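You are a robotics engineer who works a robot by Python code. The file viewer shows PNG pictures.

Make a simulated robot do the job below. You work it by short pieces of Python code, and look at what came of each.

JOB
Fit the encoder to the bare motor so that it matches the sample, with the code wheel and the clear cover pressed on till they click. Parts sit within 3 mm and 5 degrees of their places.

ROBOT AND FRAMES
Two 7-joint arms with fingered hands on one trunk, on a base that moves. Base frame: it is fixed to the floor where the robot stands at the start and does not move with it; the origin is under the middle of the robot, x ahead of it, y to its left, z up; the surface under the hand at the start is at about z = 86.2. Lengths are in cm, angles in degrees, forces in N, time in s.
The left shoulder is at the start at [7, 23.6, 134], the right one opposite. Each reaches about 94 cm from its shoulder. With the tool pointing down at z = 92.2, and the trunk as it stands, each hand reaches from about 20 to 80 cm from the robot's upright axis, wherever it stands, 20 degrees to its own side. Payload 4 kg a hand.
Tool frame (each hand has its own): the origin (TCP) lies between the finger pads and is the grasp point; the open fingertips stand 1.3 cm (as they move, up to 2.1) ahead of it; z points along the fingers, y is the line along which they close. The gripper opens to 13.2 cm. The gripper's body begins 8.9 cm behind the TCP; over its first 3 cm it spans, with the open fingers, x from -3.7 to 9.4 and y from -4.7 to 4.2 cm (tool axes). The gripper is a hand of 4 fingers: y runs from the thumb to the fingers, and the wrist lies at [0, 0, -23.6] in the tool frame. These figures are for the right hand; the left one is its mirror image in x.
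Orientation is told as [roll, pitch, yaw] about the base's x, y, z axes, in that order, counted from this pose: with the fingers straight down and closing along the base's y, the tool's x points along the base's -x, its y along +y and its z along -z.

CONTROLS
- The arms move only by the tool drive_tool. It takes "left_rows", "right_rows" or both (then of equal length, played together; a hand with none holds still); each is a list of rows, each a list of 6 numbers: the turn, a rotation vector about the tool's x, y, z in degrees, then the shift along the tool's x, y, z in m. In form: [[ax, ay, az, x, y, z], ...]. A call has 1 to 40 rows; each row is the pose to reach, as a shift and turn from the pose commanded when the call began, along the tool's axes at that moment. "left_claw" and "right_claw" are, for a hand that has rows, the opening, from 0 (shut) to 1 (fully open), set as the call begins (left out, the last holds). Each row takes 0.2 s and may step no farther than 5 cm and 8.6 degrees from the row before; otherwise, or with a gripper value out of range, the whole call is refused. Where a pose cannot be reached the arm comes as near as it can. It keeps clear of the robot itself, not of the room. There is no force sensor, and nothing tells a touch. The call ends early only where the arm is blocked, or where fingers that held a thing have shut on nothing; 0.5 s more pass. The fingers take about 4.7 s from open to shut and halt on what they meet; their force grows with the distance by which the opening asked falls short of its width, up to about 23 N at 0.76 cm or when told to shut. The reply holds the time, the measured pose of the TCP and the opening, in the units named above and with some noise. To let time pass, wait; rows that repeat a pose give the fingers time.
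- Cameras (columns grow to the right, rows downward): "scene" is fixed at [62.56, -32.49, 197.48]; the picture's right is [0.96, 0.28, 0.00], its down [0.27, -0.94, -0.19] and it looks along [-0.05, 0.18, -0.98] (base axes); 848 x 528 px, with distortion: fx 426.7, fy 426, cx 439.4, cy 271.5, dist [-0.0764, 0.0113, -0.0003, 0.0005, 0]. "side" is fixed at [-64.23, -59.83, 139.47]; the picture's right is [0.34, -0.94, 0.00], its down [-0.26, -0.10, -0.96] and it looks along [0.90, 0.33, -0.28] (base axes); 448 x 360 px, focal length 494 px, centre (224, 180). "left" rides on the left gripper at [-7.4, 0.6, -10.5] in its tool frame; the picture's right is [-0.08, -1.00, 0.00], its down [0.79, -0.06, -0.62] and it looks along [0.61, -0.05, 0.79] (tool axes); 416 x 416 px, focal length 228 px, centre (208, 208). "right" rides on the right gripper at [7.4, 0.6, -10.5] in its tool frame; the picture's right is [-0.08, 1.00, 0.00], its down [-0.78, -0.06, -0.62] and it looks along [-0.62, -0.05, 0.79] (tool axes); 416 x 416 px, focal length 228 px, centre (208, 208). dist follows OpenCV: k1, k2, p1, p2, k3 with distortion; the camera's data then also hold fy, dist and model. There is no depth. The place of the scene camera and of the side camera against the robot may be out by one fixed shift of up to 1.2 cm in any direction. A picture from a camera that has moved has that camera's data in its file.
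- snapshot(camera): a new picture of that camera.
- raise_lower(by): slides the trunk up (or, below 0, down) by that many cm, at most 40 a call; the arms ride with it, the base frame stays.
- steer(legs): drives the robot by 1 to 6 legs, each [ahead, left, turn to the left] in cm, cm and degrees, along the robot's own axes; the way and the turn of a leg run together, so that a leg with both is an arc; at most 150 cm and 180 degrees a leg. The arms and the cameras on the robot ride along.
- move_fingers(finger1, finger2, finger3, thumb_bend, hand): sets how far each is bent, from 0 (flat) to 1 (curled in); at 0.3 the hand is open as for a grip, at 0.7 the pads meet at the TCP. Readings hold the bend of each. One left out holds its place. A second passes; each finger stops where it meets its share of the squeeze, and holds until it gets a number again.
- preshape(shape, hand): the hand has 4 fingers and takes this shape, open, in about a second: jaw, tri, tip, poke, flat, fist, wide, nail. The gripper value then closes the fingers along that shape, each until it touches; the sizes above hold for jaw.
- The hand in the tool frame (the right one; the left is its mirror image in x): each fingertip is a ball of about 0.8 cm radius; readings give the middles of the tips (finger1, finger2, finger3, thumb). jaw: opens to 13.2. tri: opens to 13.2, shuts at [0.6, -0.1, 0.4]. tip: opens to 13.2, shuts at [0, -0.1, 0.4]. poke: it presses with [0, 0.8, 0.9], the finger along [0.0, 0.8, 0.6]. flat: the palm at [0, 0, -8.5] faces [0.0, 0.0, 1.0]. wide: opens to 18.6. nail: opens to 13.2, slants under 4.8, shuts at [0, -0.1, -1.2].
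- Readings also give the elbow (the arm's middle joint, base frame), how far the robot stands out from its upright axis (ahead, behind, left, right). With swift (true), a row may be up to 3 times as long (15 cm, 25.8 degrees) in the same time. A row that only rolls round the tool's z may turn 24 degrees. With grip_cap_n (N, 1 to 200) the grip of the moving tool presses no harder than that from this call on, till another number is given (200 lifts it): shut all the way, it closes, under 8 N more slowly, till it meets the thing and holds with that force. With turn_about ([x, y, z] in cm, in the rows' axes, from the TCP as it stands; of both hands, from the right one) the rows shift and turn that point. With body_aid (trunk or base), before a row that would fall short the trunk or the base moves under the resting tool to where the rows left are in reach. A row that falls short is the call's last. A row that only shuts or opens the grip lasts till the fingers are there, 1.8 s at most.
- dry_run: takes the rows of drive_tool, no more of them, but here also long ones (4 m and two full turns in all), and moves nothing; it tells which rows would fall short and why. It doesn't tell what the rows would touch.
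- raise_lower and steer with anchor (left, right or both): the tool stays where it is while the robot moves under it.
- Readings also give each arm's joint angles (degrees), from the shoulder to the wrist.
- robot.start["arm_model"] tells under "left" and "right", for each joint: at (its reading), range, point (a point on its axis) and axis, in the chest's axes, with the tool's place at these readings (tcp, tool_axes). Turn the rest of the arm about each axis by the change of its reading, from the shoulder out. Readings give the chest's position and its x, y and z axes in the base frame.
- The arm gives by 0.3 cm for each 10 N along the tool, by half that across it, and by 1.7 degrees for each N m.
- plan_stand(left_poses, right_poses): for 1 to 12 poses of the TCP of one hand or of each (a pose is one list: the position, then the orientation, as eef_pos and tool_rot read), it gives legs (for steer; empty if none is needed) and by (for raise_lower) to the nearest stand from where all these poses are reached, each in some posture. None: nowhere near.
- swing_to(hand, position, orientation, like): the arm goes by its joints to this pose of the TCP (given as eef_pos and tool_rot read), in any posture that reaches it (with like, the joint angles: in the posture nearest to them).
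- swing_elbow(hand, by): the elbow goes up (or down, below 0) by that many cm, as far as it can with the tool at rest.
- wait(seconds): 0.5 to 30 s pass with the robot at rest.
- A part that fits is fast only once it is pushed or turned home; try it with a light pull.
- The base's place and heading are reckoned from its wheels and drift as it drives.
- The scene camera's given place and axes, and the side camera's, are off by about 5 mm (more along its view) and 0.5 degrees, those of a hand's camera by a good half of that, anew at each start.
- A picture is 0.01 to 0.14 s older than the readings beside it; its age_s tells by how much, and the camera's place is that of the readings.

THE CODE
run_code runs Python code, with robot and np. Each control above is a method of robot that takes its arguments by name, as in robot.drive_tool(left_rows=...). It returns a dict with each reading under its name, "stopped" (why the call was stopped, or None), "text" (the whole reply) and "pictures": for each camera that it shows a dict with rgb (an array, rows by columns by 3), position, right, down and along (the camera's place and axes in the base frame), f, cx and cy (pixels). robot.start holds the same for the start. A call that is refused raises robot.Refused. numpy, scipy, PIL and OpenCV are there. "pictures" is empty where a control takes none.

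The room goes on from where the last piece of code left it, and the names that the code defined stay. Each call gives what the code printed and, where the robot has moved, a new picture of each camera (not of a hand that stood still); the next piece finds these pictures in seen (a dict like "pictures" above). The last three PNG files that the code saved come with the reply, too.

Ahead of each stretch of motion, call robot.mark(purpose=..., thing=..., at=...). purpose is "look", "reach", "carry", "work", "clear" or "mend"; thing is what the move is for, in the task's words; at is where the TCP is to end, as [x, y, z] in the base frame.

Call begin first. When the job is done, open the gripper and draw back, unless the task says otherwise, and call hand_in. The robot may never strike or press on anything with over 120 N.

Request:
begin()

```text
The code runs in /workdir/runs/start0.
time_s: 0.0
left_eef_pos: [62.6, 24.43, 123.13]
left_tool_rot: [0.0, 0.1, 0.0]
left_opening: 13.21
left_shape: jaw
left_bend: [0.3, 0.3, 0.3, 0.3]
left_fingertips: [[-2.34, 7.37, 0.46], [-0.04, 7.38, 0.52], [2.33, 7.33, 0.54], [0.0, -7.66, 0.44]]
left_joint angles: [129.9, -19.1, 131.0, 70.7, 80.0, 43.2, -41.6]
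left_elbow: [33.91, 14.36, 153.86]
right_eef_pos: [49.06, -27.19, 120.77]
right_tool_rot: [0.0, 0.1, 0.0]
right_opening: 13.17
right_shape: jaw
right_bend: [0.3, 0.3, 0.3, 0.3]
right_fingertips: [[2.32, 7.36, 0.54], [0.0, 7.39, 0.47], [-2.34, 7.42, 0.52], [-0.01, -7.51, 0.4]]
right_joint angles: [-27.0, 146.3, 33.0, 112.3, -59.7, 39.9, 63.6]
right_elbow: [22.97, -41.23, 159.32]
trunk travel left (down, up): [-82.0, 12.0]
robot x, y, heading: [-0.29, 0.01, 0.1]
stands out: [72.6, 28.8, 35.1, 49.7]
chest position: [0.51, -0.09, 134.04]
chest axes: [[1.0, 0.0, -0.0037], [0.0, 1.0, 0.0007], [0.0037, -0.0007, 1.0]]
at 0 s; pictures: scene, right, left, side
```

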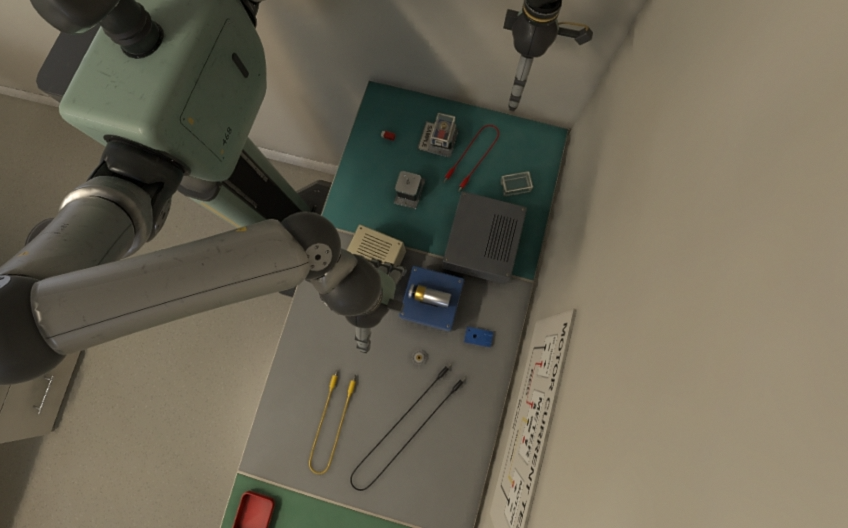

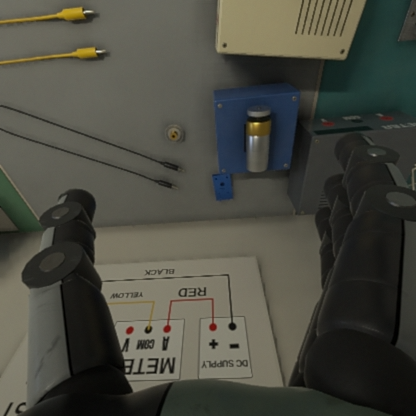

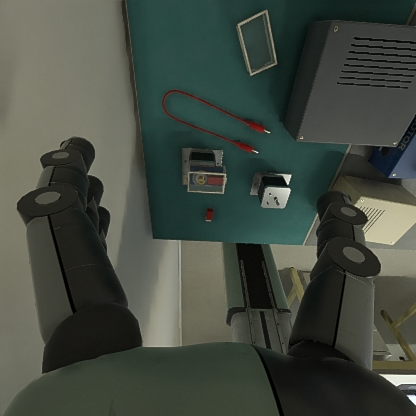

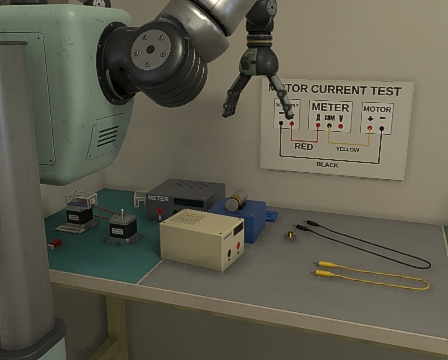

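```python
from PIL import Image
import cv2, json
print(robot.start.keys())
P=robot.start['pictures']
for k,v in P.items():
    print(k,{a:(b if a!='rgb' else b.shape) for a,b in v.items()})
def crop(p,x0,y0,x1,y1,s,name):
    a=p['rgb'] if isinstance(p,dict) else p
    im=Image.fromarray(a[y0:y1,x0:x1]).resize(((x1-x0)*s,(y1-y0)*s),Image.BICUBIC); im.save(name)
crop(P['scene'],360,90,560,230,6,'a.png')
crop(P['scene'],390,250,520,390,7,'b.png')
crop(P['left'],160,0,320,240,5,'c.png')
print(robot.start['arm_model'])
```

```text
dict_keys(['stopped', 'text', 'time_s', 'left_eef_pos', 'left_tool_rot', 'left_opening', 'left_shape', 'left_bend', 'left_fingertips', 'left_joint angles', 'left_elbow', 'right_eef_pos', 'right_tool_rot', 'right_opening', 'right_shape', 'right_bend', 'right_fingertips', 'right_joint angles', 'right_elbow', 'trunk travel left (down, up)', 'robot x, y, heading', 'stands out', 'chest position', 'chest axes', 'pictures', 'arm_model'])
scene {'position': array([ 62.56, -32.49, 197.48]), 'right': array([0.9601, 0.2797, 0.    ]), 'down': array([ 0.2748, -0.9432, -0.1866]), 'along': array([-0.0522,  0.1792, -0.9824]), 'f': 426.7, 'cx': 439.4, 'cy': 271.5, 'fy': 426.0, 'dist': array([-0.0764,  0.0113, -0.0003,  0.0005,  0.    ]), 'model': 'radial', 'age_s': 0.106, 'rgb': (528, 848, 3)}
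right {'position': array([ 41.57, -26.63, 131.36]), 'right': array([0.0793, 0.9969, 0.0014]), 'down': array([ 0.7861, -0.0633,  0.6149]), 'along': array([ 0.613 , -0.0477, -0.7887]), 'f': 227.8, 'cx': 208.0, 'cy': 208.0, 'age_s': 0.073, 'rgb': (416, 416, 3)}
left {'position': array([ 69.97,  25.1 , 133.6 ]), 'right': array([ 7.650e-02, -9.971e-01, -9.000e-04]), 'down': array([-0.7837, -0.0607,  0.6182]), 'along': array([-0.6164, -0.0466, -0.786 ]), 'f': 227.8, 'cx': 208.0, 'cy': 208.0, 'age_s': 0.093, 'rgb': (416, 416, 3)}
side {'position': array([-64.23, -59.83, 139.47]), 'right': array([ 0.3408, -0.9401,  0.    ]), 'down': array([-0.2637, -0.0956, -0.9599]), 'along': array([ 0.9024,  0.3271, -0.2805]), 'f': 494.5, 'cx': 224.0, 'cy': 180.0, 'age_s': 0.086, 'rgb': (360, 448, 3)}
{'left': {'at': [129.94, -19.12, 130.96, 70.72, 80.04, 43.22, -41.6], 'range': [[-66.0, 170.0], [-23.0, 147.0], [-147.0, 147.0], [2.0, 144.0], [-84.0, 84.0], [-115.0, 115.0], [-172.0, 172.0]], 'point': [[6.5, 16.32, 0.04], [6.5, 23.64, 0.04], [14.03, 20.23, 6.39], [33.51, 14.51, 20.13], [57.87, 28.64, 18.89], [61.48, 24.62, 13.19], [61.51, 24.61, 7.69]], 'axis': [[0.0, -1.0, 0.0007], [-0.6448, 0.0005, 0.7644], [-0.7222, 0.3272, -0.6094], [-0.3228, 0.6198, 0.7153], [-0.4797, 0.5444, -0.6882], [0.7478, 0.664, 0.0041], [-0.0061, 0.0007, 1.0]], 'slides': [False, False, False, False, False, False, False], 'tcp': [61.62, 24.6, -10.44], 'tool_axes': [[-1.0, -0.0001, -0.0061], [0.0, 1.0, -0.0007], [0.0061, -0.0007, -1.0]]}, 'right': {'at': [-27.03, 146.32, 32.99, 112.3, -59.73, 39.89, 63.58], 'range': [[-66.0, 170.0], [-23.0, 147.0], [-147.0, 147.0], [2.0, 144.0], [-84.0, 84.0], [-115.0, 115.0], [-172.0, 172.0]], 'point': [[6.5, -16.14, 0.06], [6.5, -23.46, 0.07], [10.42, -29.24, 7.81], [22.32, -41.29, 25.53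], [43.41, -24.72, 16.83], [47.96, -26.97, 10.84], [47.99, -26.97, 5.34]], 'axis': [[0.0, -1.0, 0.0007], [-0.8924, 0.0003, 0.4512], [0.3754, -0.5541, 0.743], [-0.2761, 0.6984, 0.6604], [0.6831, -0.3408, 0.646], [0.4448, 0.8956, 0.0022], [0.0064, -0.0008, -1.0]], 'slides': [False, False, False, False, False, False, False], 'tcp': [48.11, -26.99, -12.79], 'tool_axes': [[-1.0, -0.0001, -0.0064], [-0.0001, 1.0, -0.0008], [0.0064, -0.0008, -1.0]]}}
at 0 s; pictures: a.png, b.png, c.png
```

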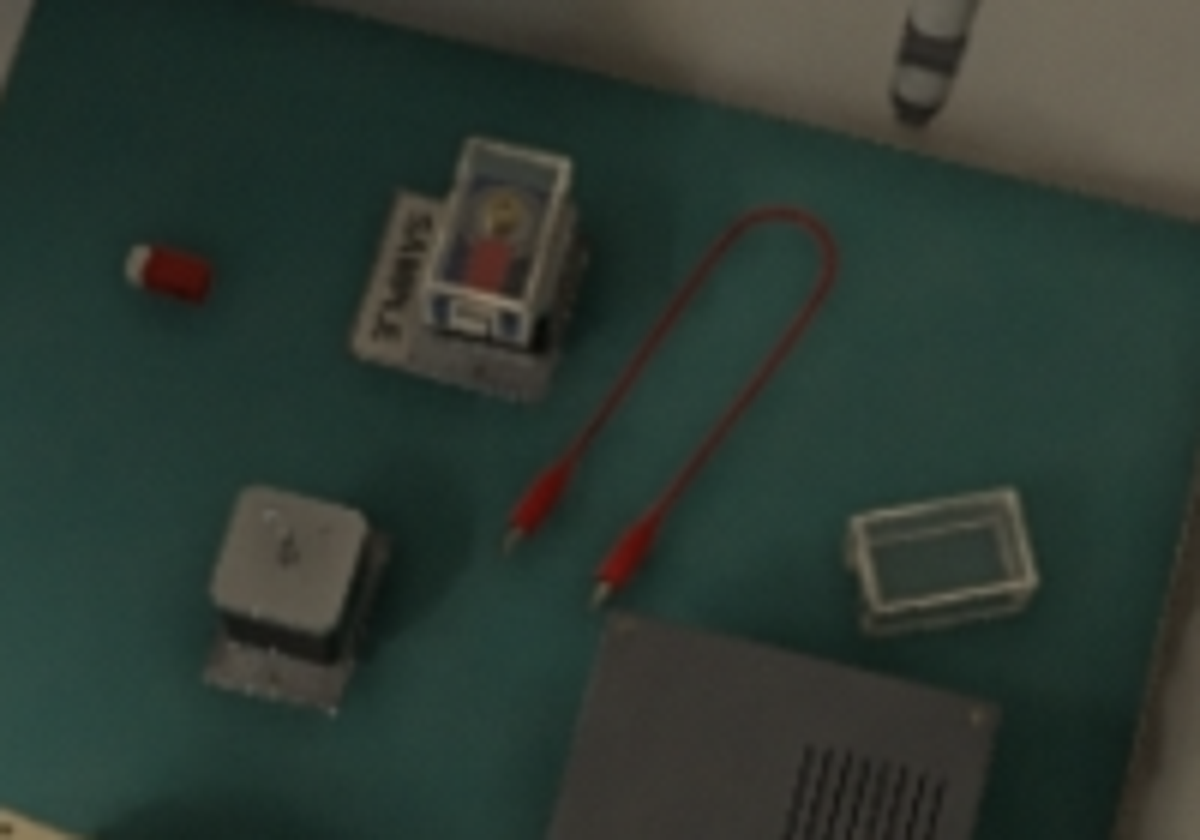

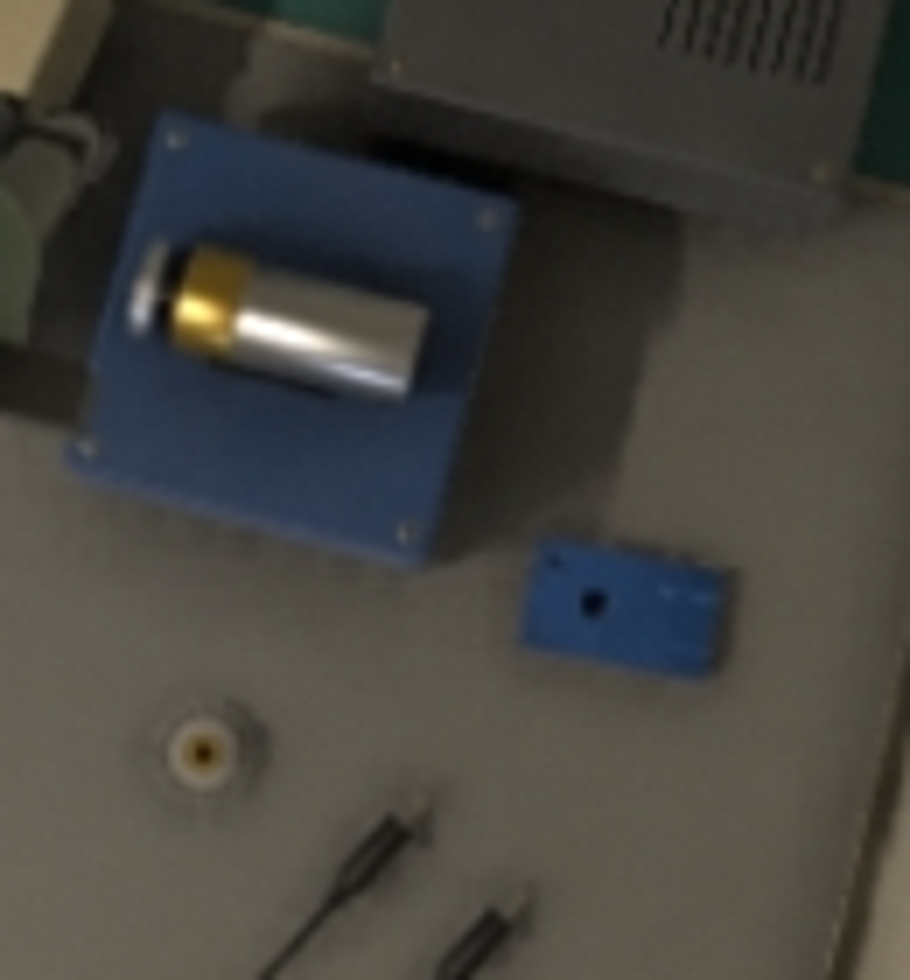

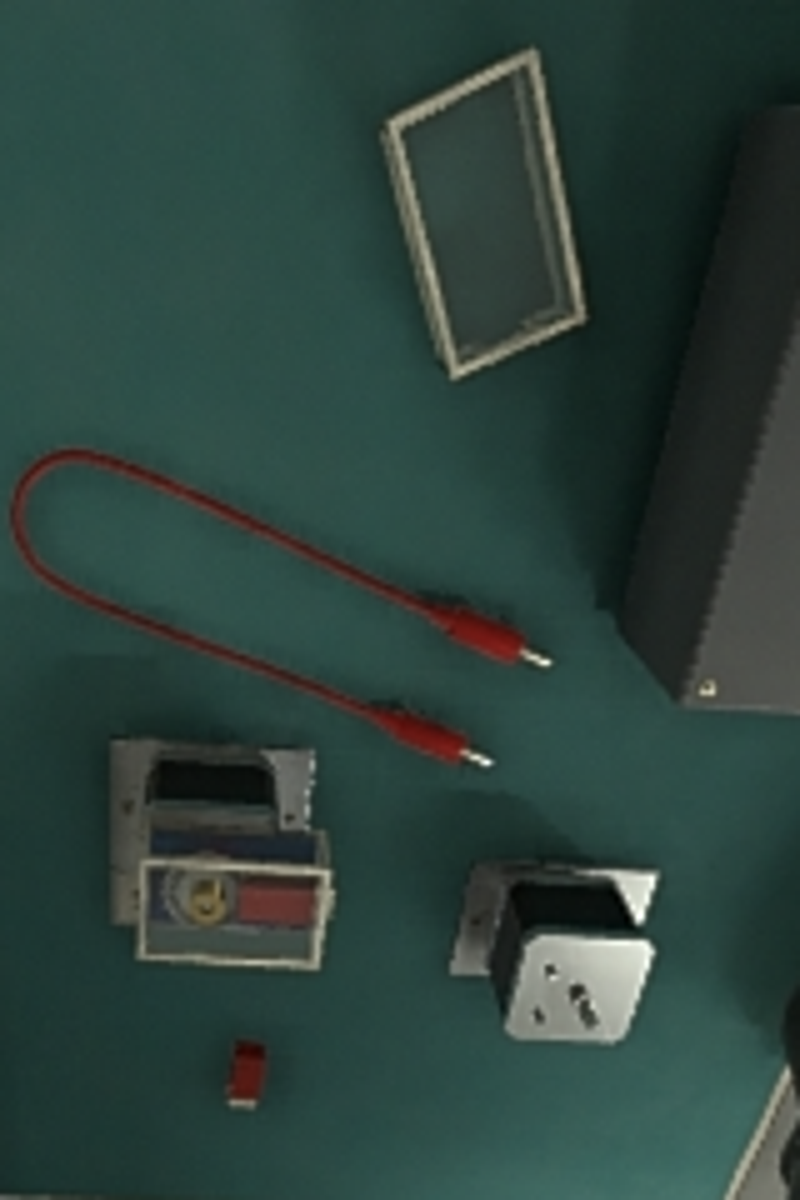

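```python
def snap(cam,n=6):
    ims=[];p=None
    for i in range(n):
        r=robot.snapshot(camera=cam); p=r['pictures'][cam]; ims.append(p['rgb'].astype(np.float32))
    p=dict(p); p['rgbf']=np.mean(ims,0); p['rgb']=np.clip(p['rgbf']+.5,0,255).astype(np.uint8); p['r']={k:v for k,v in r.items() if k!='pictures'}
    return p
def crop(p,x0,y0,x1,y1,s,name,gain=1.0,gamma=1.0,grid=0):
    a=p.get('rgbf',p['rgb']).astype(np.float32)[y0:y1,x0:x1]
    a=cv2.resize(a,None,fx=s,fy=s,interpolation=cv2.INTER_CUBIC)
    a=(255*np.clip(a*gain/255,0,1)**gamma).astype(np.uint8).copy()
    if grid:
        for x in range((x0//grid+1)*grid,x1,grid):
            X=int((x-x0+.5)*s); cv2.line(a,(X,0),(X,8),(255,255,0),1); cv2.putText(a,str(x),(X-12,20),0,.4,(255,255,0),1)
        for y in range((y0//grid+1)*grid,y1,grid):
            Y=int((y-y0+.5)*s); cv2.line(a,(0,Y),(8,Y),(255,255,0),1); cv2.putText(a,str(y),(10,Y+4),0,.4,(255,255,0),1)
    if name: Image.fromarray(a).save(name)
    return a
S0=snap('scene',10); D0=snap('side',10); L0=snap('left',8); R0=snap('right',8)
print(S0['r']['time_s'],R0['r']['time_s'])
crop(D0,40,180,160,260,10,'a.png',1.3,.8,10)
crop(R0,155,110,245,210,10,'b.png',1.3,.8,10)
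crop(L0,175,140,300,230,10,'c.png',1.2,.8,10)
```

```text
Traceback (most recent call last):
  File "code2", line 20, in <module>
    print(S0['r']['time_s'],R0['r']['time_s'])
          ~~~~~~~^^^^^^^^^^
KeyError: 'time_s'
at 0 s; pictures: none, as the robot has not moved
```

```python
print(S0['r'])
crop(D0,40,180,160,260,10,'a.png',1.3,.8,10)
crop(R0,155,110,245,210,10,'b.png',1.3,.8,10)
crop(L0,175,140,300,230,10,'c.png',1.2,.8,10)
```

```text
{'stopped': None, 'text': 'taken', 'taken': ''}
at 0 s; pictures: a.png, b.png, c.png
```

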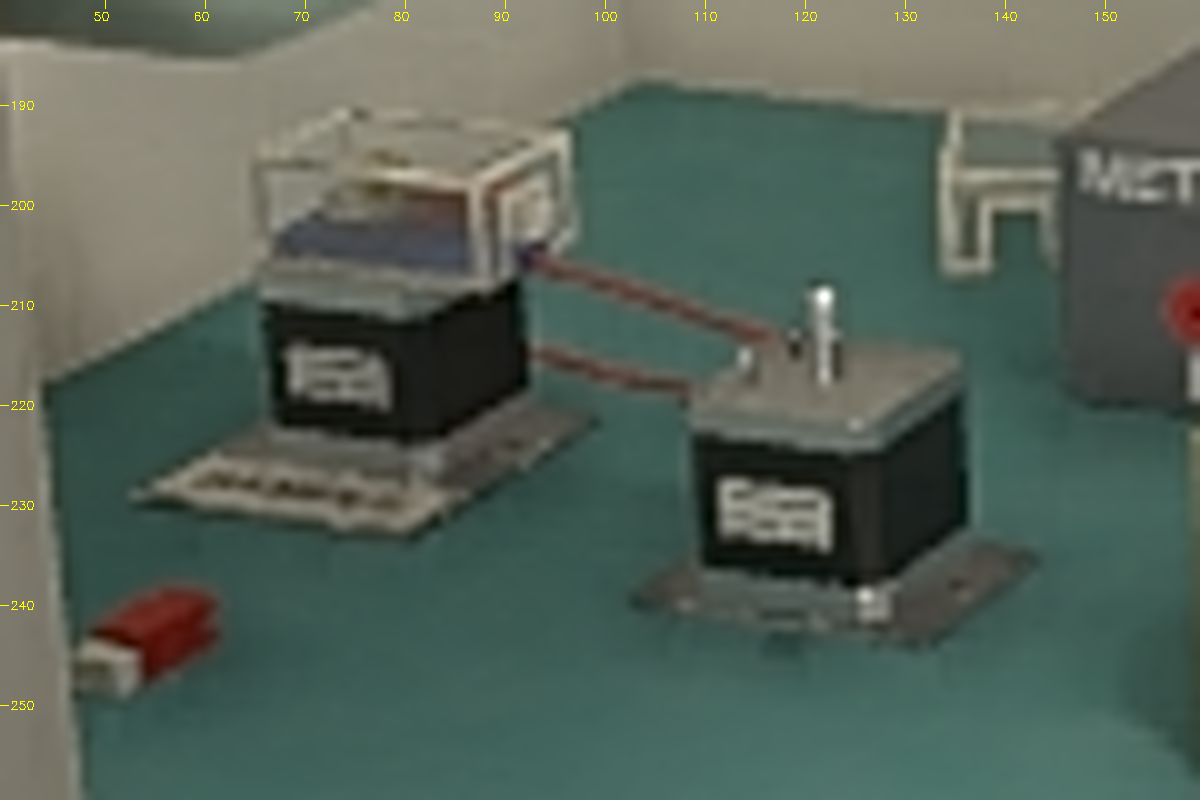

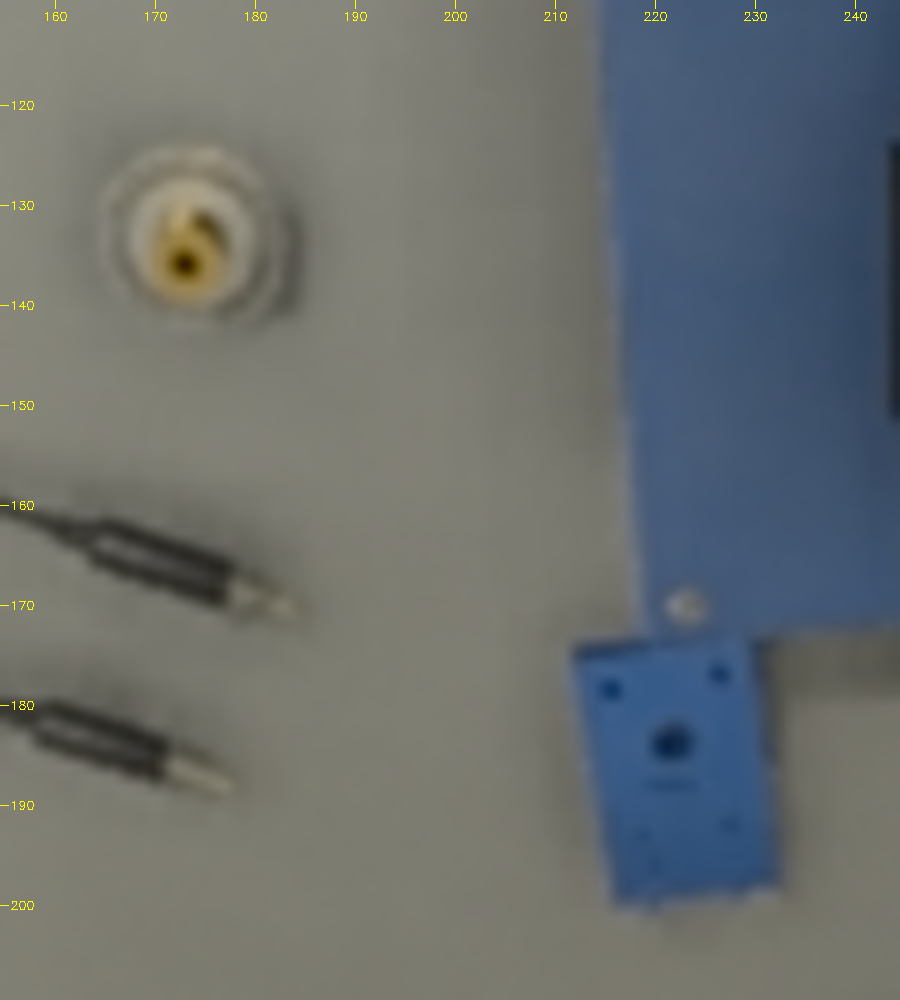

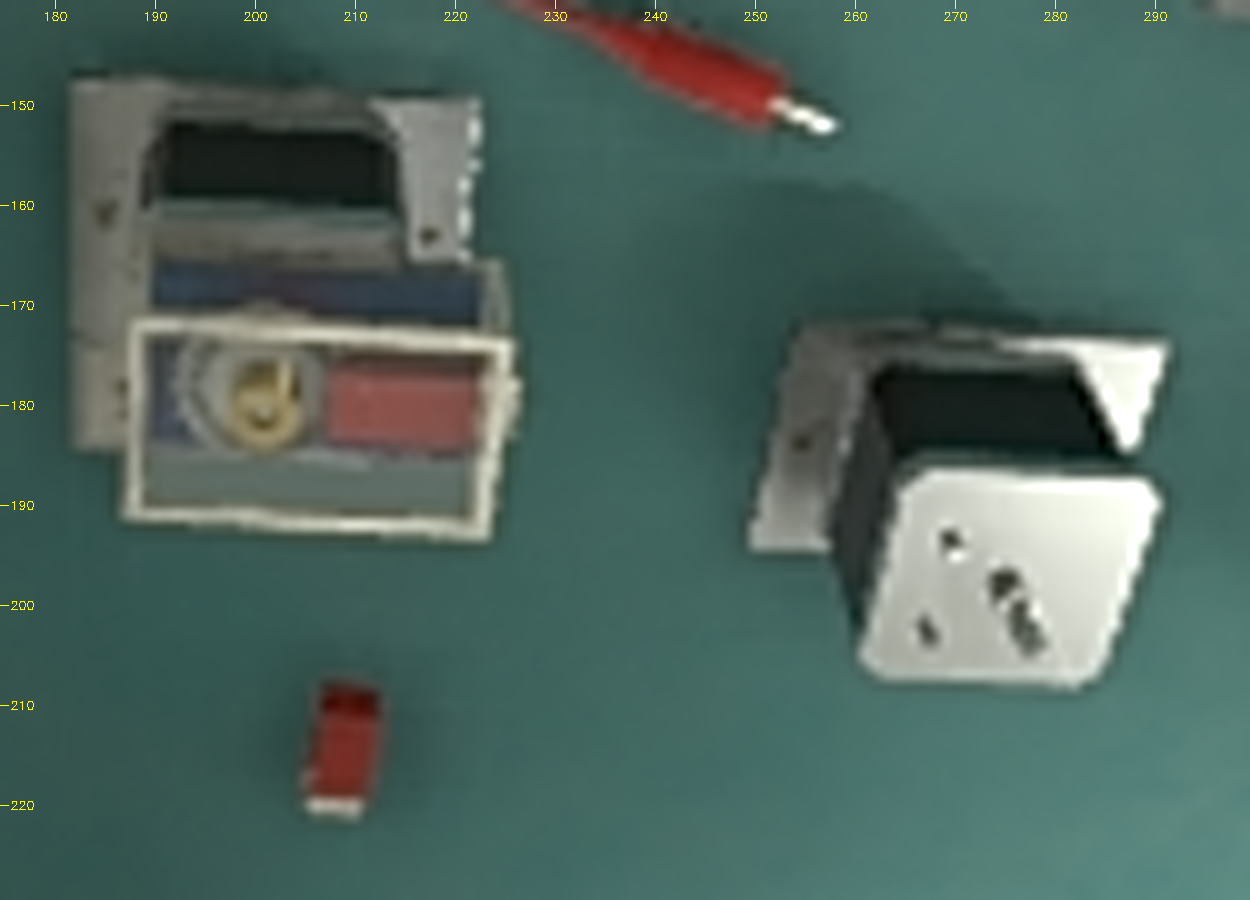

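```python
from scipy.spatial.transform import Rotation as Rot
from scipy.optimize import least_squares
np.set_printoptions(precision=2,suppress=True,linewidth=150)
def ray(p,u,v):
    fy=p.get('fy',p['f'])
    if 'dist' in p:
        K=np.array([[p['f'],0,p['cx']],[0,fy,p['cy']],[0,0,1.]])
        x,y=cv2.undistortPoints(np.array([[[u,v]]],float),K,np.array(p['dist'],float))[0,0]
    else: x,y=(u-p['cx'])/p['f'],(v-p['cy'])/fy
    d=x*np.array(p['right'])+y*np.array(p['down'])+np.array(p['along'])
    return np.array(p['position'],float),d/np.linalg.norm(d)
def onz(p,u,v,z):
    o,d=ray(p,u,v); return o+d*(z-o[2])/d[2]
def proj(p,X):
    X=np.atleast_2d(X)-p['position']
    x=X@p['right']/(X@p['along']); y=X@p['down']/(X@p['along'])
    if 'dist' in p:
        k1,k2,p1,p2,k3=p['dist']; r2=x*x+y*y; k=1+k1*r2+k2*r2**2+k3*r2**3
        x,y=x*k+2*p1*x*y+p2*(r2+2*x*x), y*k+p1*(r2+2*y*y)+2*p2*x*y
    return np.stack([x*p['f']+p['cx'],y*p.get('fy',p['f'])+p['cy']],1)
def tri(*obs):
    A=np.zeros((3,3));b=np.zeros(3)
    for p,u,v in obs:
        o,d=ray(p,u,v); M=np.eye(3)-np.outer(d,d); A+=M;b+=M@o
    X=np.linalg.solve(A,b)
    res=[np.linalg.norm(np.cross(X-ray(*o)[0],ray(*o)[1])) for o in obs]
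    return X,np.array(res)
crop(S0,370,105,470,215,10,'a.png',1.5,.8,10)
crop(S0,400,315,505,375,11,'b.png',1.5,.8,10)
crop(D0,255,195,325,250,14,'c.png',1.3,.8,10)
```

```text
at 0 s; pictures: a.png, b.png, c.png
```

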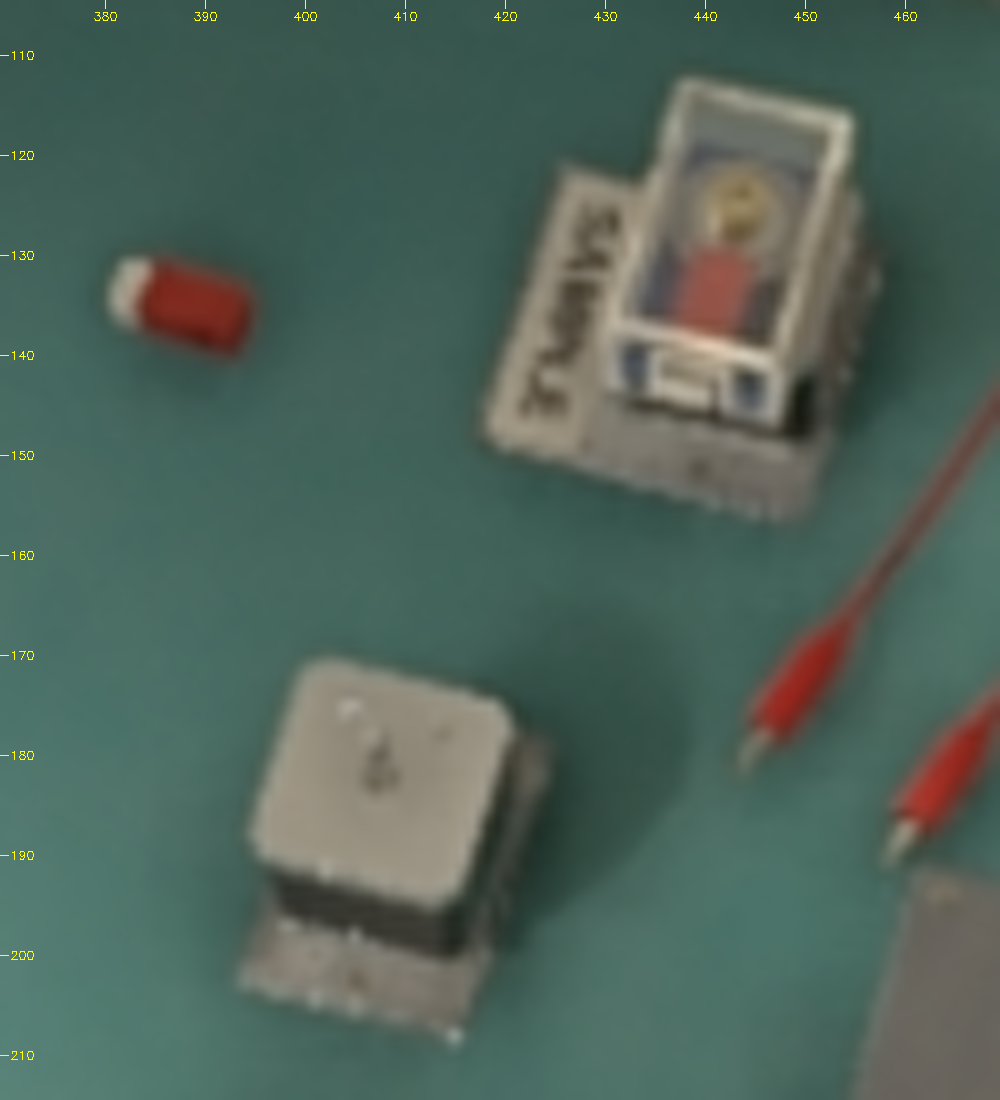

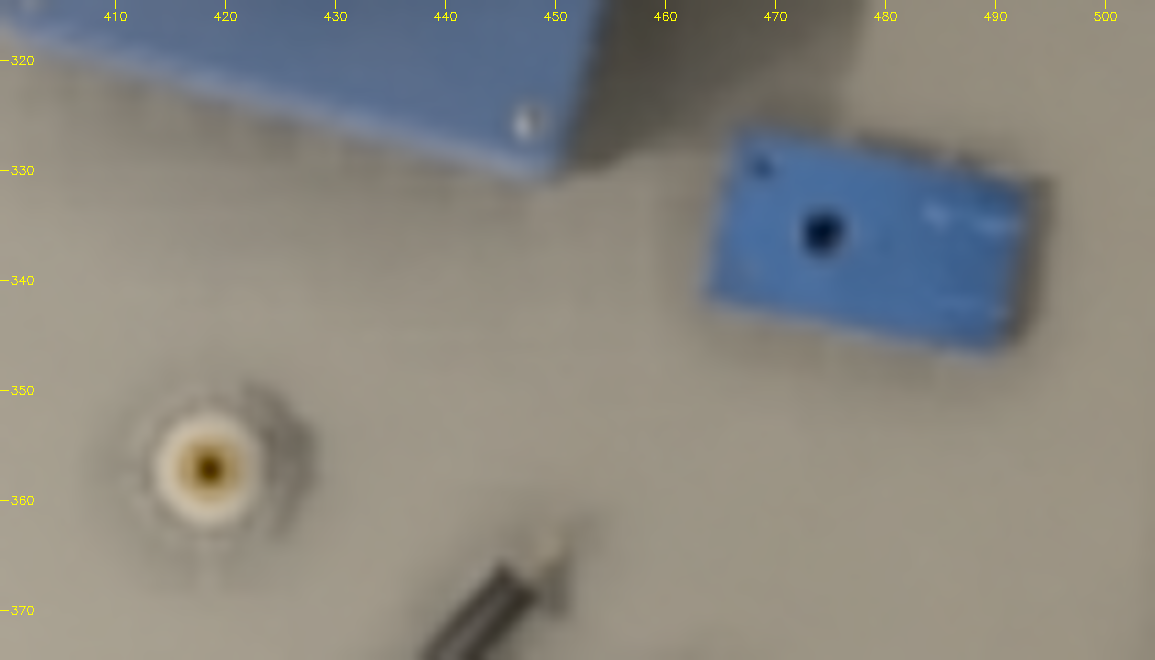

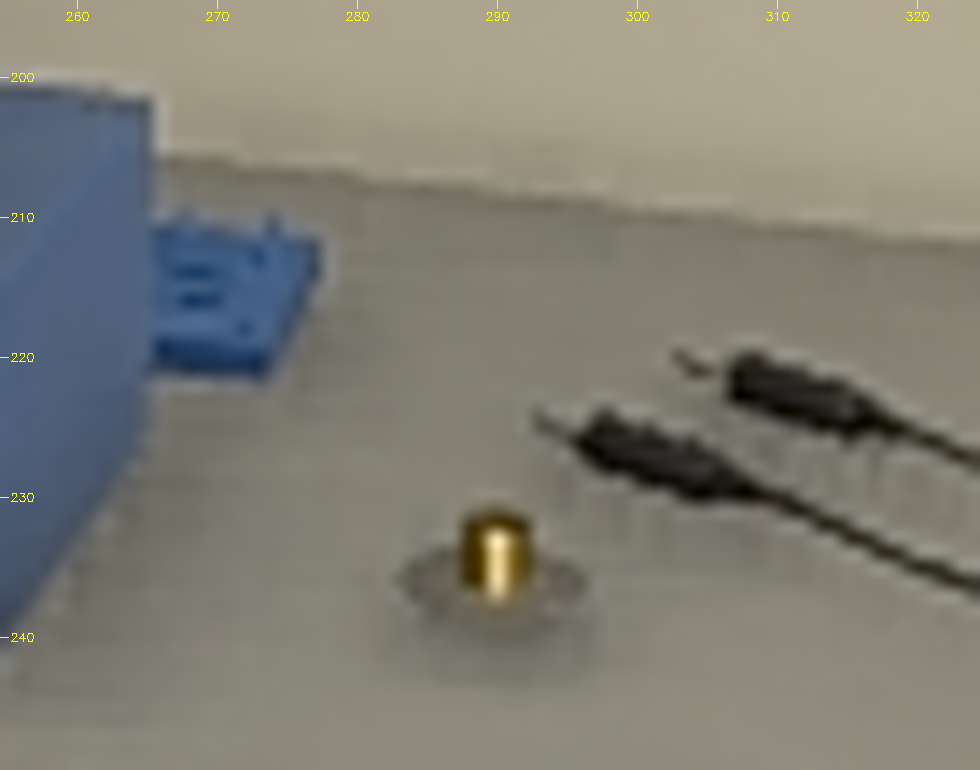

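```python
print('wheel top',tri((S0,418.6,357.1),(R0,173,135.9),(D0,290,231.6)))
print('wheel top RS',tri((S0,418.6,357.1),(R0,173,135.9)),tri((R0,173,135.9),(D0,290,231.6)))
print('base hole',tri((S0,474.3,335.5),(R0,221.7,183.7),(D0,268.6,215.8)))
print('shaft foot',tri((S0,407.5,182.3),(L0,274.8,197.7),(D0,122,217.8)))
print('shaft top',tri((S0,406.5,178),(L0,277.7,204),(D0,121.8,208.5)))
print('pinA foot',tri((S0,404.6,176),(L0,266.8,202),(D0,114.2,217.5)))
print('pinB foot',tri((S0,413.7,178),(L0,269.4,193.4),(D0,119,215)))
print('plugtip',tri((S0,443.8,181.7),(L0,258,152.3)), onz(S0,443.8,181.7,86.7),onz(L0,258,152.3,86.7))
print('blk tip',tri((S0,450,363.5),(R0,184,170.5),(D0,292.5,224.3)))
for n,pts,z in [('base',[(466.3,325.7),(463.6,341.6),(490.5,346.8),(493.2,331)],87.2),('red',[(382,130),(380,136),(393,140),(395,133.3)],87.5),
  ('samplecover',[(437.3,112.2),(454.9,116),(448,141),(430.3,137)],96),('motor',[(399.8,169.7),(421.8,174.8),(415.5,195.3),(393.7,190)],93),
  ('cover',[(501.3,176),(529.3,171.2),(533.2,187.5),(504.7,192.4)],89.5)]:
    print(n); 
    for q in pts: print('  ',onz(S0,*q,z))
print('base R');
for q in [(211.7,175),(229.8,173.2),(232.7,198.5),(216,200.3)]: print(onz(R0,*q,87.2))
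print('cover L')
for q in [(237,24),(267,9.5),(277,63.5),(250.5,75.5)]: print(onz(L0,*q,89.5))
print('sample cover L')
for q in [(187.5,171.2),(225.7,173.3),(223.4,193.6),(186.6,191.5)]: print(onz(L0,*q,96))
print('red L')
for q in [(206.2,211),(212.6,211.3),(211.4,219.3),(205,219)]: print(onz(L0,*q,88))
```

```text
wheel top (array([ 57.41, -34.7 ,  88.89]), array([0.65, 0.64, 0.33]))
wheel top RS (array([ 57.81, -35.09,  85.88]), array([0.11, 0.11])) (array([ 56.65, -34.5 ,  89.41]), array([0.16, 0.16]))
base hole (array([ 69.43, -25.68,  87.95]), array([0.57, 0.62, 0.43]))
shaft foot (array([42.19,  7.66, 92.76]), array([0.55, 0.62, 0.3 ]))
shaft top (array([42.24,  7.66, 95.33]), array([0.46, 0.59, 0.36]))
pinA foot (array([41.  ,  9.18, 93.  ]), array([0.68, 0.64, 0.35]))
pinB foot (array([43.39,  9.22, 92.95]), array([0.6 , 0.61, 0.28]))
plugtip (array([50.3 , 12.47, 87.12]), array([0.57, 0.57])) [50.76 12.34 86.7 ] [49.56 12.56 86.7 ]
blk tip (array([ 65.45, -33.85,  87.86]), array([0.76, 0.61, 0.48]))
base
   [ 67.32 -24.09  87.2 ]
   [ 67.75 -28.19  87.2 ]
   [ 74.71 -27.55  87.2 ]
   [ 74.33 -23.47  87.2 ]
red
   [29.7  22.22 87.5 ]
   [29.73 20.28 87.5 ]
   [33.64 20.1  87.5 ]
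   [33.56 22.24 87.5 ]
samplecover
   [44.66 26.96 96.  ]
   [49.41 27.18 96.  ]
   [49.66 19.72 96.  ]
   [44.94 19.53 96.  ]
motor
   [39.41  9.81 93.  ]
   [45.37 10.04 93.  ]
   [45.45  4.13 93.  ]
   [39.58  3.96 93.  ]
cover
   [65.53 17.17 89.5 ]
   [72.5  20.71 89.5 ]
   [74.63 16.42 89.5 ]
   [67.58 12.86 89.5 ]
base R
[ 66.75 -27.75  87.2 ]
[ 66.61 -23.76  87.2 ]
[ 73.51 -23.21  87.2 ]
[ 73.72 -27.21  87.2 ]
cover L
[70.87 20.83 89.5 ]
[72.84 16.71 89.5 ]
[66.37 13.49 89.5 ]
[64.34 17.51 89.5 ]
sample cover L
[48.89 27.35 96.  ]
[48.99 20.2  96.  ]
[44.37 20.08 96.  ]
[44.31 27.43 96.  ]
red L
[33.19 22.78 88.  ]
[33.22 21.13 88.  ]
[30.48 21.21 88.  ]
[30.45 22.9  88.  ]
at 0 s; pictures: none, as the robot has not moved
```

```python
from scipy.spatial.transform import Slerp
RB=np.diag([-1.,1,-1])
def Rm(rpy): return Rot.from_euler('xyz',rpy,degrees=True).as_matrix()@RB
def rpy(R): return Rot.from_matrix(R@RB).as_euler('xyz',degrees=True)
st=robot.start
cmd={h:(np.array(st[h+'_eef_pos'],float),Rm(st[h+'_tool_rot'])) for h in('left','right')}
def torow(h,p,R,base=None):
    p0,R0_=base or cmd[h]
    return list(map(float,np.r_[Rot.from_matrix(R0_.T@R).as_rotvec(degrees=True),R0_.T@(np.array(p)-p0)/100]))
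def dry(h,poses):
    rows=[torow(h,p,Rm(o)) for p,o in poses]
    r=robot.dry_run(**{h+'_rows':rows}); print(h,r['text']); return r
r=dry('right',[([70.5,-25.6,100],[0,0,5]),([70.5,-25.6,88],[0,0,5]),([70.5,-25.6,106],[0,0,5]),([56,-9,106],[0,0,-42]),([42,6.5,102],[0,0,-88]),([42,6.5,94],[0,0,-88])])
print(r.keys())
r=dry('right',[([60,-25.6,110],[0,0,95]),([70.5,-25.6,100],[0,0,185]),([70.5,-25.6,88],[0,0,185]),([70.5,-25.6,106],[0,0,185]),([56,-9,106],[0,0,140]),([42,6.5,102],[0,0,92]),([42,6.5,94],[0,0,92])])
r=dry('left',[([31.7,21.7,100],[0,0,0]),([31.7,21.7,88],[0,0,0]),([31.7,21.7,102],[0,0,0]),([42,3,102],[0,0,92]),([42,4,95],[0,0,92])])
r=dry('left',[([69,17,100],[0,0,26]),([69,17,89],[0,0,26]),([69,17,105],[0,0,26]),([42,6.5,104],[0,0,92]),([42,6.5,95],[0,0,92])])
# obstacles
print('meter',tri((S0,463.6,193.8),(L0,301,137)))
print('bluebox',tri((S0,447.5,325.6),(R0,223,170)))
for q in [(460.5,191.5),(526,207),(511,277),(444,261)]: print('meter',onz(S0,*q,95.5))
for q in [(569,128),(535,280),(481,520),(369,82),(238,472)]: print('table',onz(S0,*q,86.2))
for q in [(359,224),(403,240),(395,264)]: print('supply',onz(S0,*q,96))
print('testmotor end',tri((S0,449,300),(R0,257,171)))
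```

```text
right right hand would fall short: row 1, 2, 3, 4, 5, 6 (row 1: joint 1, 2 at its end (1 is at the shoulder); short by 13.6 cm and 3.0 degrees; another posture of the arm reaches the last pose; with body_aid the robot looks for a place from which the rows are in reach)
right fingertips at the last pose, as now bent (base frame): [[49.2, 9.2, 93.6], [49.3, 6.9, 93.6], [49.3, 4.6, 93.6], [34.4, 6.4, 93.7]]
dict_keys(['stopped', 'text', 'right hand would fall short', 'right fingertips at the last pose, as now bent (base frame)', 'pictures'])
right right hand would fall short: row 2, 3, 4, 5, 6, 7 (row 2: joint 1, 2 at its end (1 is at the shoulder); short by 13.7 cm and 253.0 degrees; another posture of the arm reaches the last pose; with body_aid the robot looks for a place from which the rows are in reach)
right fingertips at the last pose, as now bent (base frame): [[34.5, 4.1, 93.6], [34.5, 6.4, 93.6], [34.4, 8.7, 93.6], [49.4, 6.9, 93.7]]
left left hand would fall short: row 1, 2, 3, 4, 5 (row 1: the arm would meet the robot's body; short by 38.3 cm and 0.0 degrees; another posture of the arm reaches the last pose; with body_aid the robot looks for a place from which the rows are in reach)
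left fingertips at the last pose, as now bent (base frame): [[34.3, 6.1, 94.5], [34.4, 3.8, 94.5], [34.5, 1.5, 94.5], [49.4, 4.4, 94.6]]
left left hand would fall short: row 4, 5 (row 4: the arm would meet the robot's body; short by 26.5 cm and 61.0 degrees; another posture of the arm reaches the last pose; with body_aid the robot looks for a place from which the rows are in reach)
left fingertips at the last pose, as now bent (base frame): [[34.3, 8.6, 94.5], [34.4, 6.3, 94.5], [34.5, 4.0, 94.5], [49.4, 6.9, 94.6]]
meter (array([56.88,  7.62, 94.53]), array([0.52, 0.52]))
bluebox (array([ 62.67, -25.58,  92.72]), array([0.19, 0.19]))
meter [56.49  7.41 95.5 ]
meter [73.43  8.09 95.5 ]
meter [ 74.24 -10.33  95.5 ]
meter [ 57.49 -11.06  95.5 ]
table [80.71 38.74 86.2 ]
table [81.65 -7.3  86.2 ]
table [ 83.77 -68.93  86.2 ]
table [20.7  36.79 86.2 ]
table [ 22.35 -75.79  86.2 ]
supply [34.64 -8.02 96.  ]
supply [46.37 -8.9  96.  ]
supply [ 46.28 -15.21  96.  ]
testmotor end (array([ 61.3 , -19.88,  96.5 ]), array([0.19, 0.19]))
at 0 s; pictures: scene, side
```

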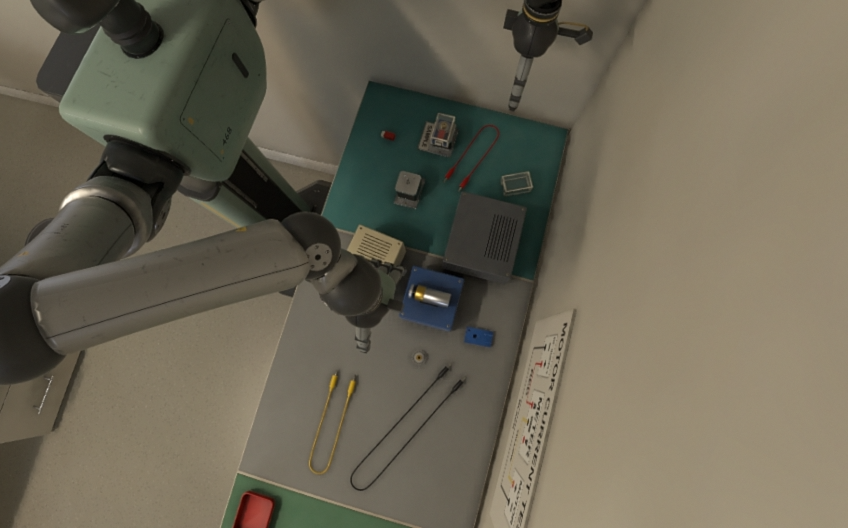

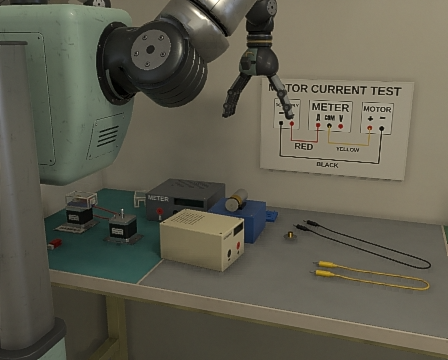

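```python
AM=robot.start['arm_model']
CH={'p':np.array(st['chest position'],float),'A':np.array(st['chest axes'],float).T}
def fk(h,q,dz=0,full=False):
    m=AM[h]; R=np.eye(3); t=np.zeros(3); pts=[]
    for i in range(7):
        a=np.array(m['axis'][i]); a/=np.linalg.norm(a); c=np.array(m['point'][i])
        pts.append(R@c+t)
        Ri=Rot.from_rotvec(a*np.radians(q[i]-m['at'][i])).as_matrix()
        t=R@(c-Ri@c)+t; R=R@Ri
    p=R@np.array(m['tcp'])+t; T=R@np.array(m['tool_axes']).T
    f=lambda x: CH['A']@x+CH['p']+[0,0,dz]
    if full: return f(p),CH['A']@T,np.array([f(x) for x in pts])
    return f(p),CH['A']@T
for h in AM: p,T,pts=fk(h,AM[h]['at'],full=True); print(p,rpy(T),pts[3])
def ik(h,p,o,q0,dz=0,w=0.003):
    lo,hi=np.array(AM[h]['range']).T; R=Rm(o); mid=(lo+hi)/2
    def f(q):
        a,T=fk(h,q,dz)
        return np.r_[a-p,Rot.from_matrix(T@R.T).as_rotvec()*30,w*30*((q-mid)/(hi-lo)*2)**3]
    s=least_squares(f,np.clip(q0,lo+.1,hi-.1),bounds=(lo,hi),max_nfev=60)
    return s.x,np.linalg.norm(s.fun[:6])
rng=np.random.default_rng(0)
def iks(h,p,o,dz=0,n=10):
    lo,hi=np.array(AM[h]['range']).T; out=[]
    for i in range(n):
        q,e=ik(h,np.array(p,float),o,rng.uniform(lo,hi) if i else np.array(AM[h]['at']),dz)
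        if e<.05 and not any(np.abs(q-x).max()<25 for x in out): out.append(q)
    for q in out: print('   ',np.round(q),'elbow',fk(h,q,dz,True)[2][3].round(),'margin',np.minimum(q-lo,hi-q).min().round())
    return out
import time
t=time.time()
for dz in (0,):
  for h,p,o in [('right',[70.5,-25.6,88],[0,0,5]),('right',[42,6.5,94],[0,0,-88]),('right',[42,6.5,94],[0,0,92]),('right',[57,-34.7,88],[0,0,0]),('left',[31.7,21.7,88],[0,0,0]),('left',[42,4,95],[0,0,92]),('left',[69,17,89],[0,0,26])]:
    print(dz,h,p,o); iks(h,p,o,dz,8)
print(time.time()-t)
print(robot.plan_stand(right_poses=[[70.5,-25.6,88,0,0,5],[42,6.5,94,0,0,-88],[57,-34.7,88,0,0,0]],left_poses=[[31.7,21.7,88,0,0,0],[42,4,95,0,0,92],[69,17,89,0,0,26]])['text'])
```

```text
[ 62.09  24.52 123.39] [-0.   -0.14  0.  ] [ 34.09  14.41 154.06]
[ 48.57 -27.07 121.05] [-0.01 -0.15  0.01] [ 22.92 -41.4  159.46]
0 right [70.5, -25.6, 88] [0, 0, 5]
    [  84.    5. -142.   26.  -54.   41.   33.] elbow [ 41. -25. 128.] margin 5.0
    [ 47.   1.   1.  47.  -1. -93. -96.] elbow [ 35. -24. 113.] margin 22.0
0 right [42, 6.5, 94] [0, 0, -88]
    [ 105.   -6. -123.   99.  -54.    9. -168.] elbow [ 41. -17. 141.] margin 4.0
0 right [42, 6.5, 94] [0, 0, 92]
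    [  99.   -3. -116.   98.  -63.    5.    8.] elbow [ 41. -19. 138.] margin 20.0
0 right [57, -34.7, 88] [0, 0, 0]
    [  22.    4.   13.   86.   -4. -109. -100.] elbow [ 23. -27. 103.] margin 6.0
    [  85.   45. -111.   77.  -66.    2.   34.] elbow [ 34. -46. 131.] margin 18.0
    [ 96. -14. 131.  81.  51.  12. 111.] elbow [ 41. -17. 136.] margin 9.0
0 left [31.7, 21.7, 88] [0, 0, 0]
    [ -20.    9.  -11.  134.   13. -113.   91.] elbow [ -2.  29. 101.] margin 2.0
0 left [42, 4, 95] [0, 0, 92]
    [ 102.   13. -119.  112.  -62.    1.    8.] elbow [ 41.  29. 140.] margin 22.0
0 left [69, 17, 89] [0, 0, 26]
    [ 84. -14. 125.  30.  65.  28.   2.] elbow [ 41.  18. 129.] margin 9.0
    [ 47.  -6. -10.  47.  37. -96.  91.] elbow [ 34.  19. 113.] margin 17.0
    [ 64. -14.  16.  19.  70. -68.  53.] elbow [ 39.  16. 122.] margin 9.0
    [  84.    2. -127.   30.  -64.   28. -118.] elbow [ 41.  22. 129.] margin 20.0
4.365742921829224
legs: [[22.5, 0.0, 0.0]]
by: 10.0
at 0 s; pictures: scene, side
```

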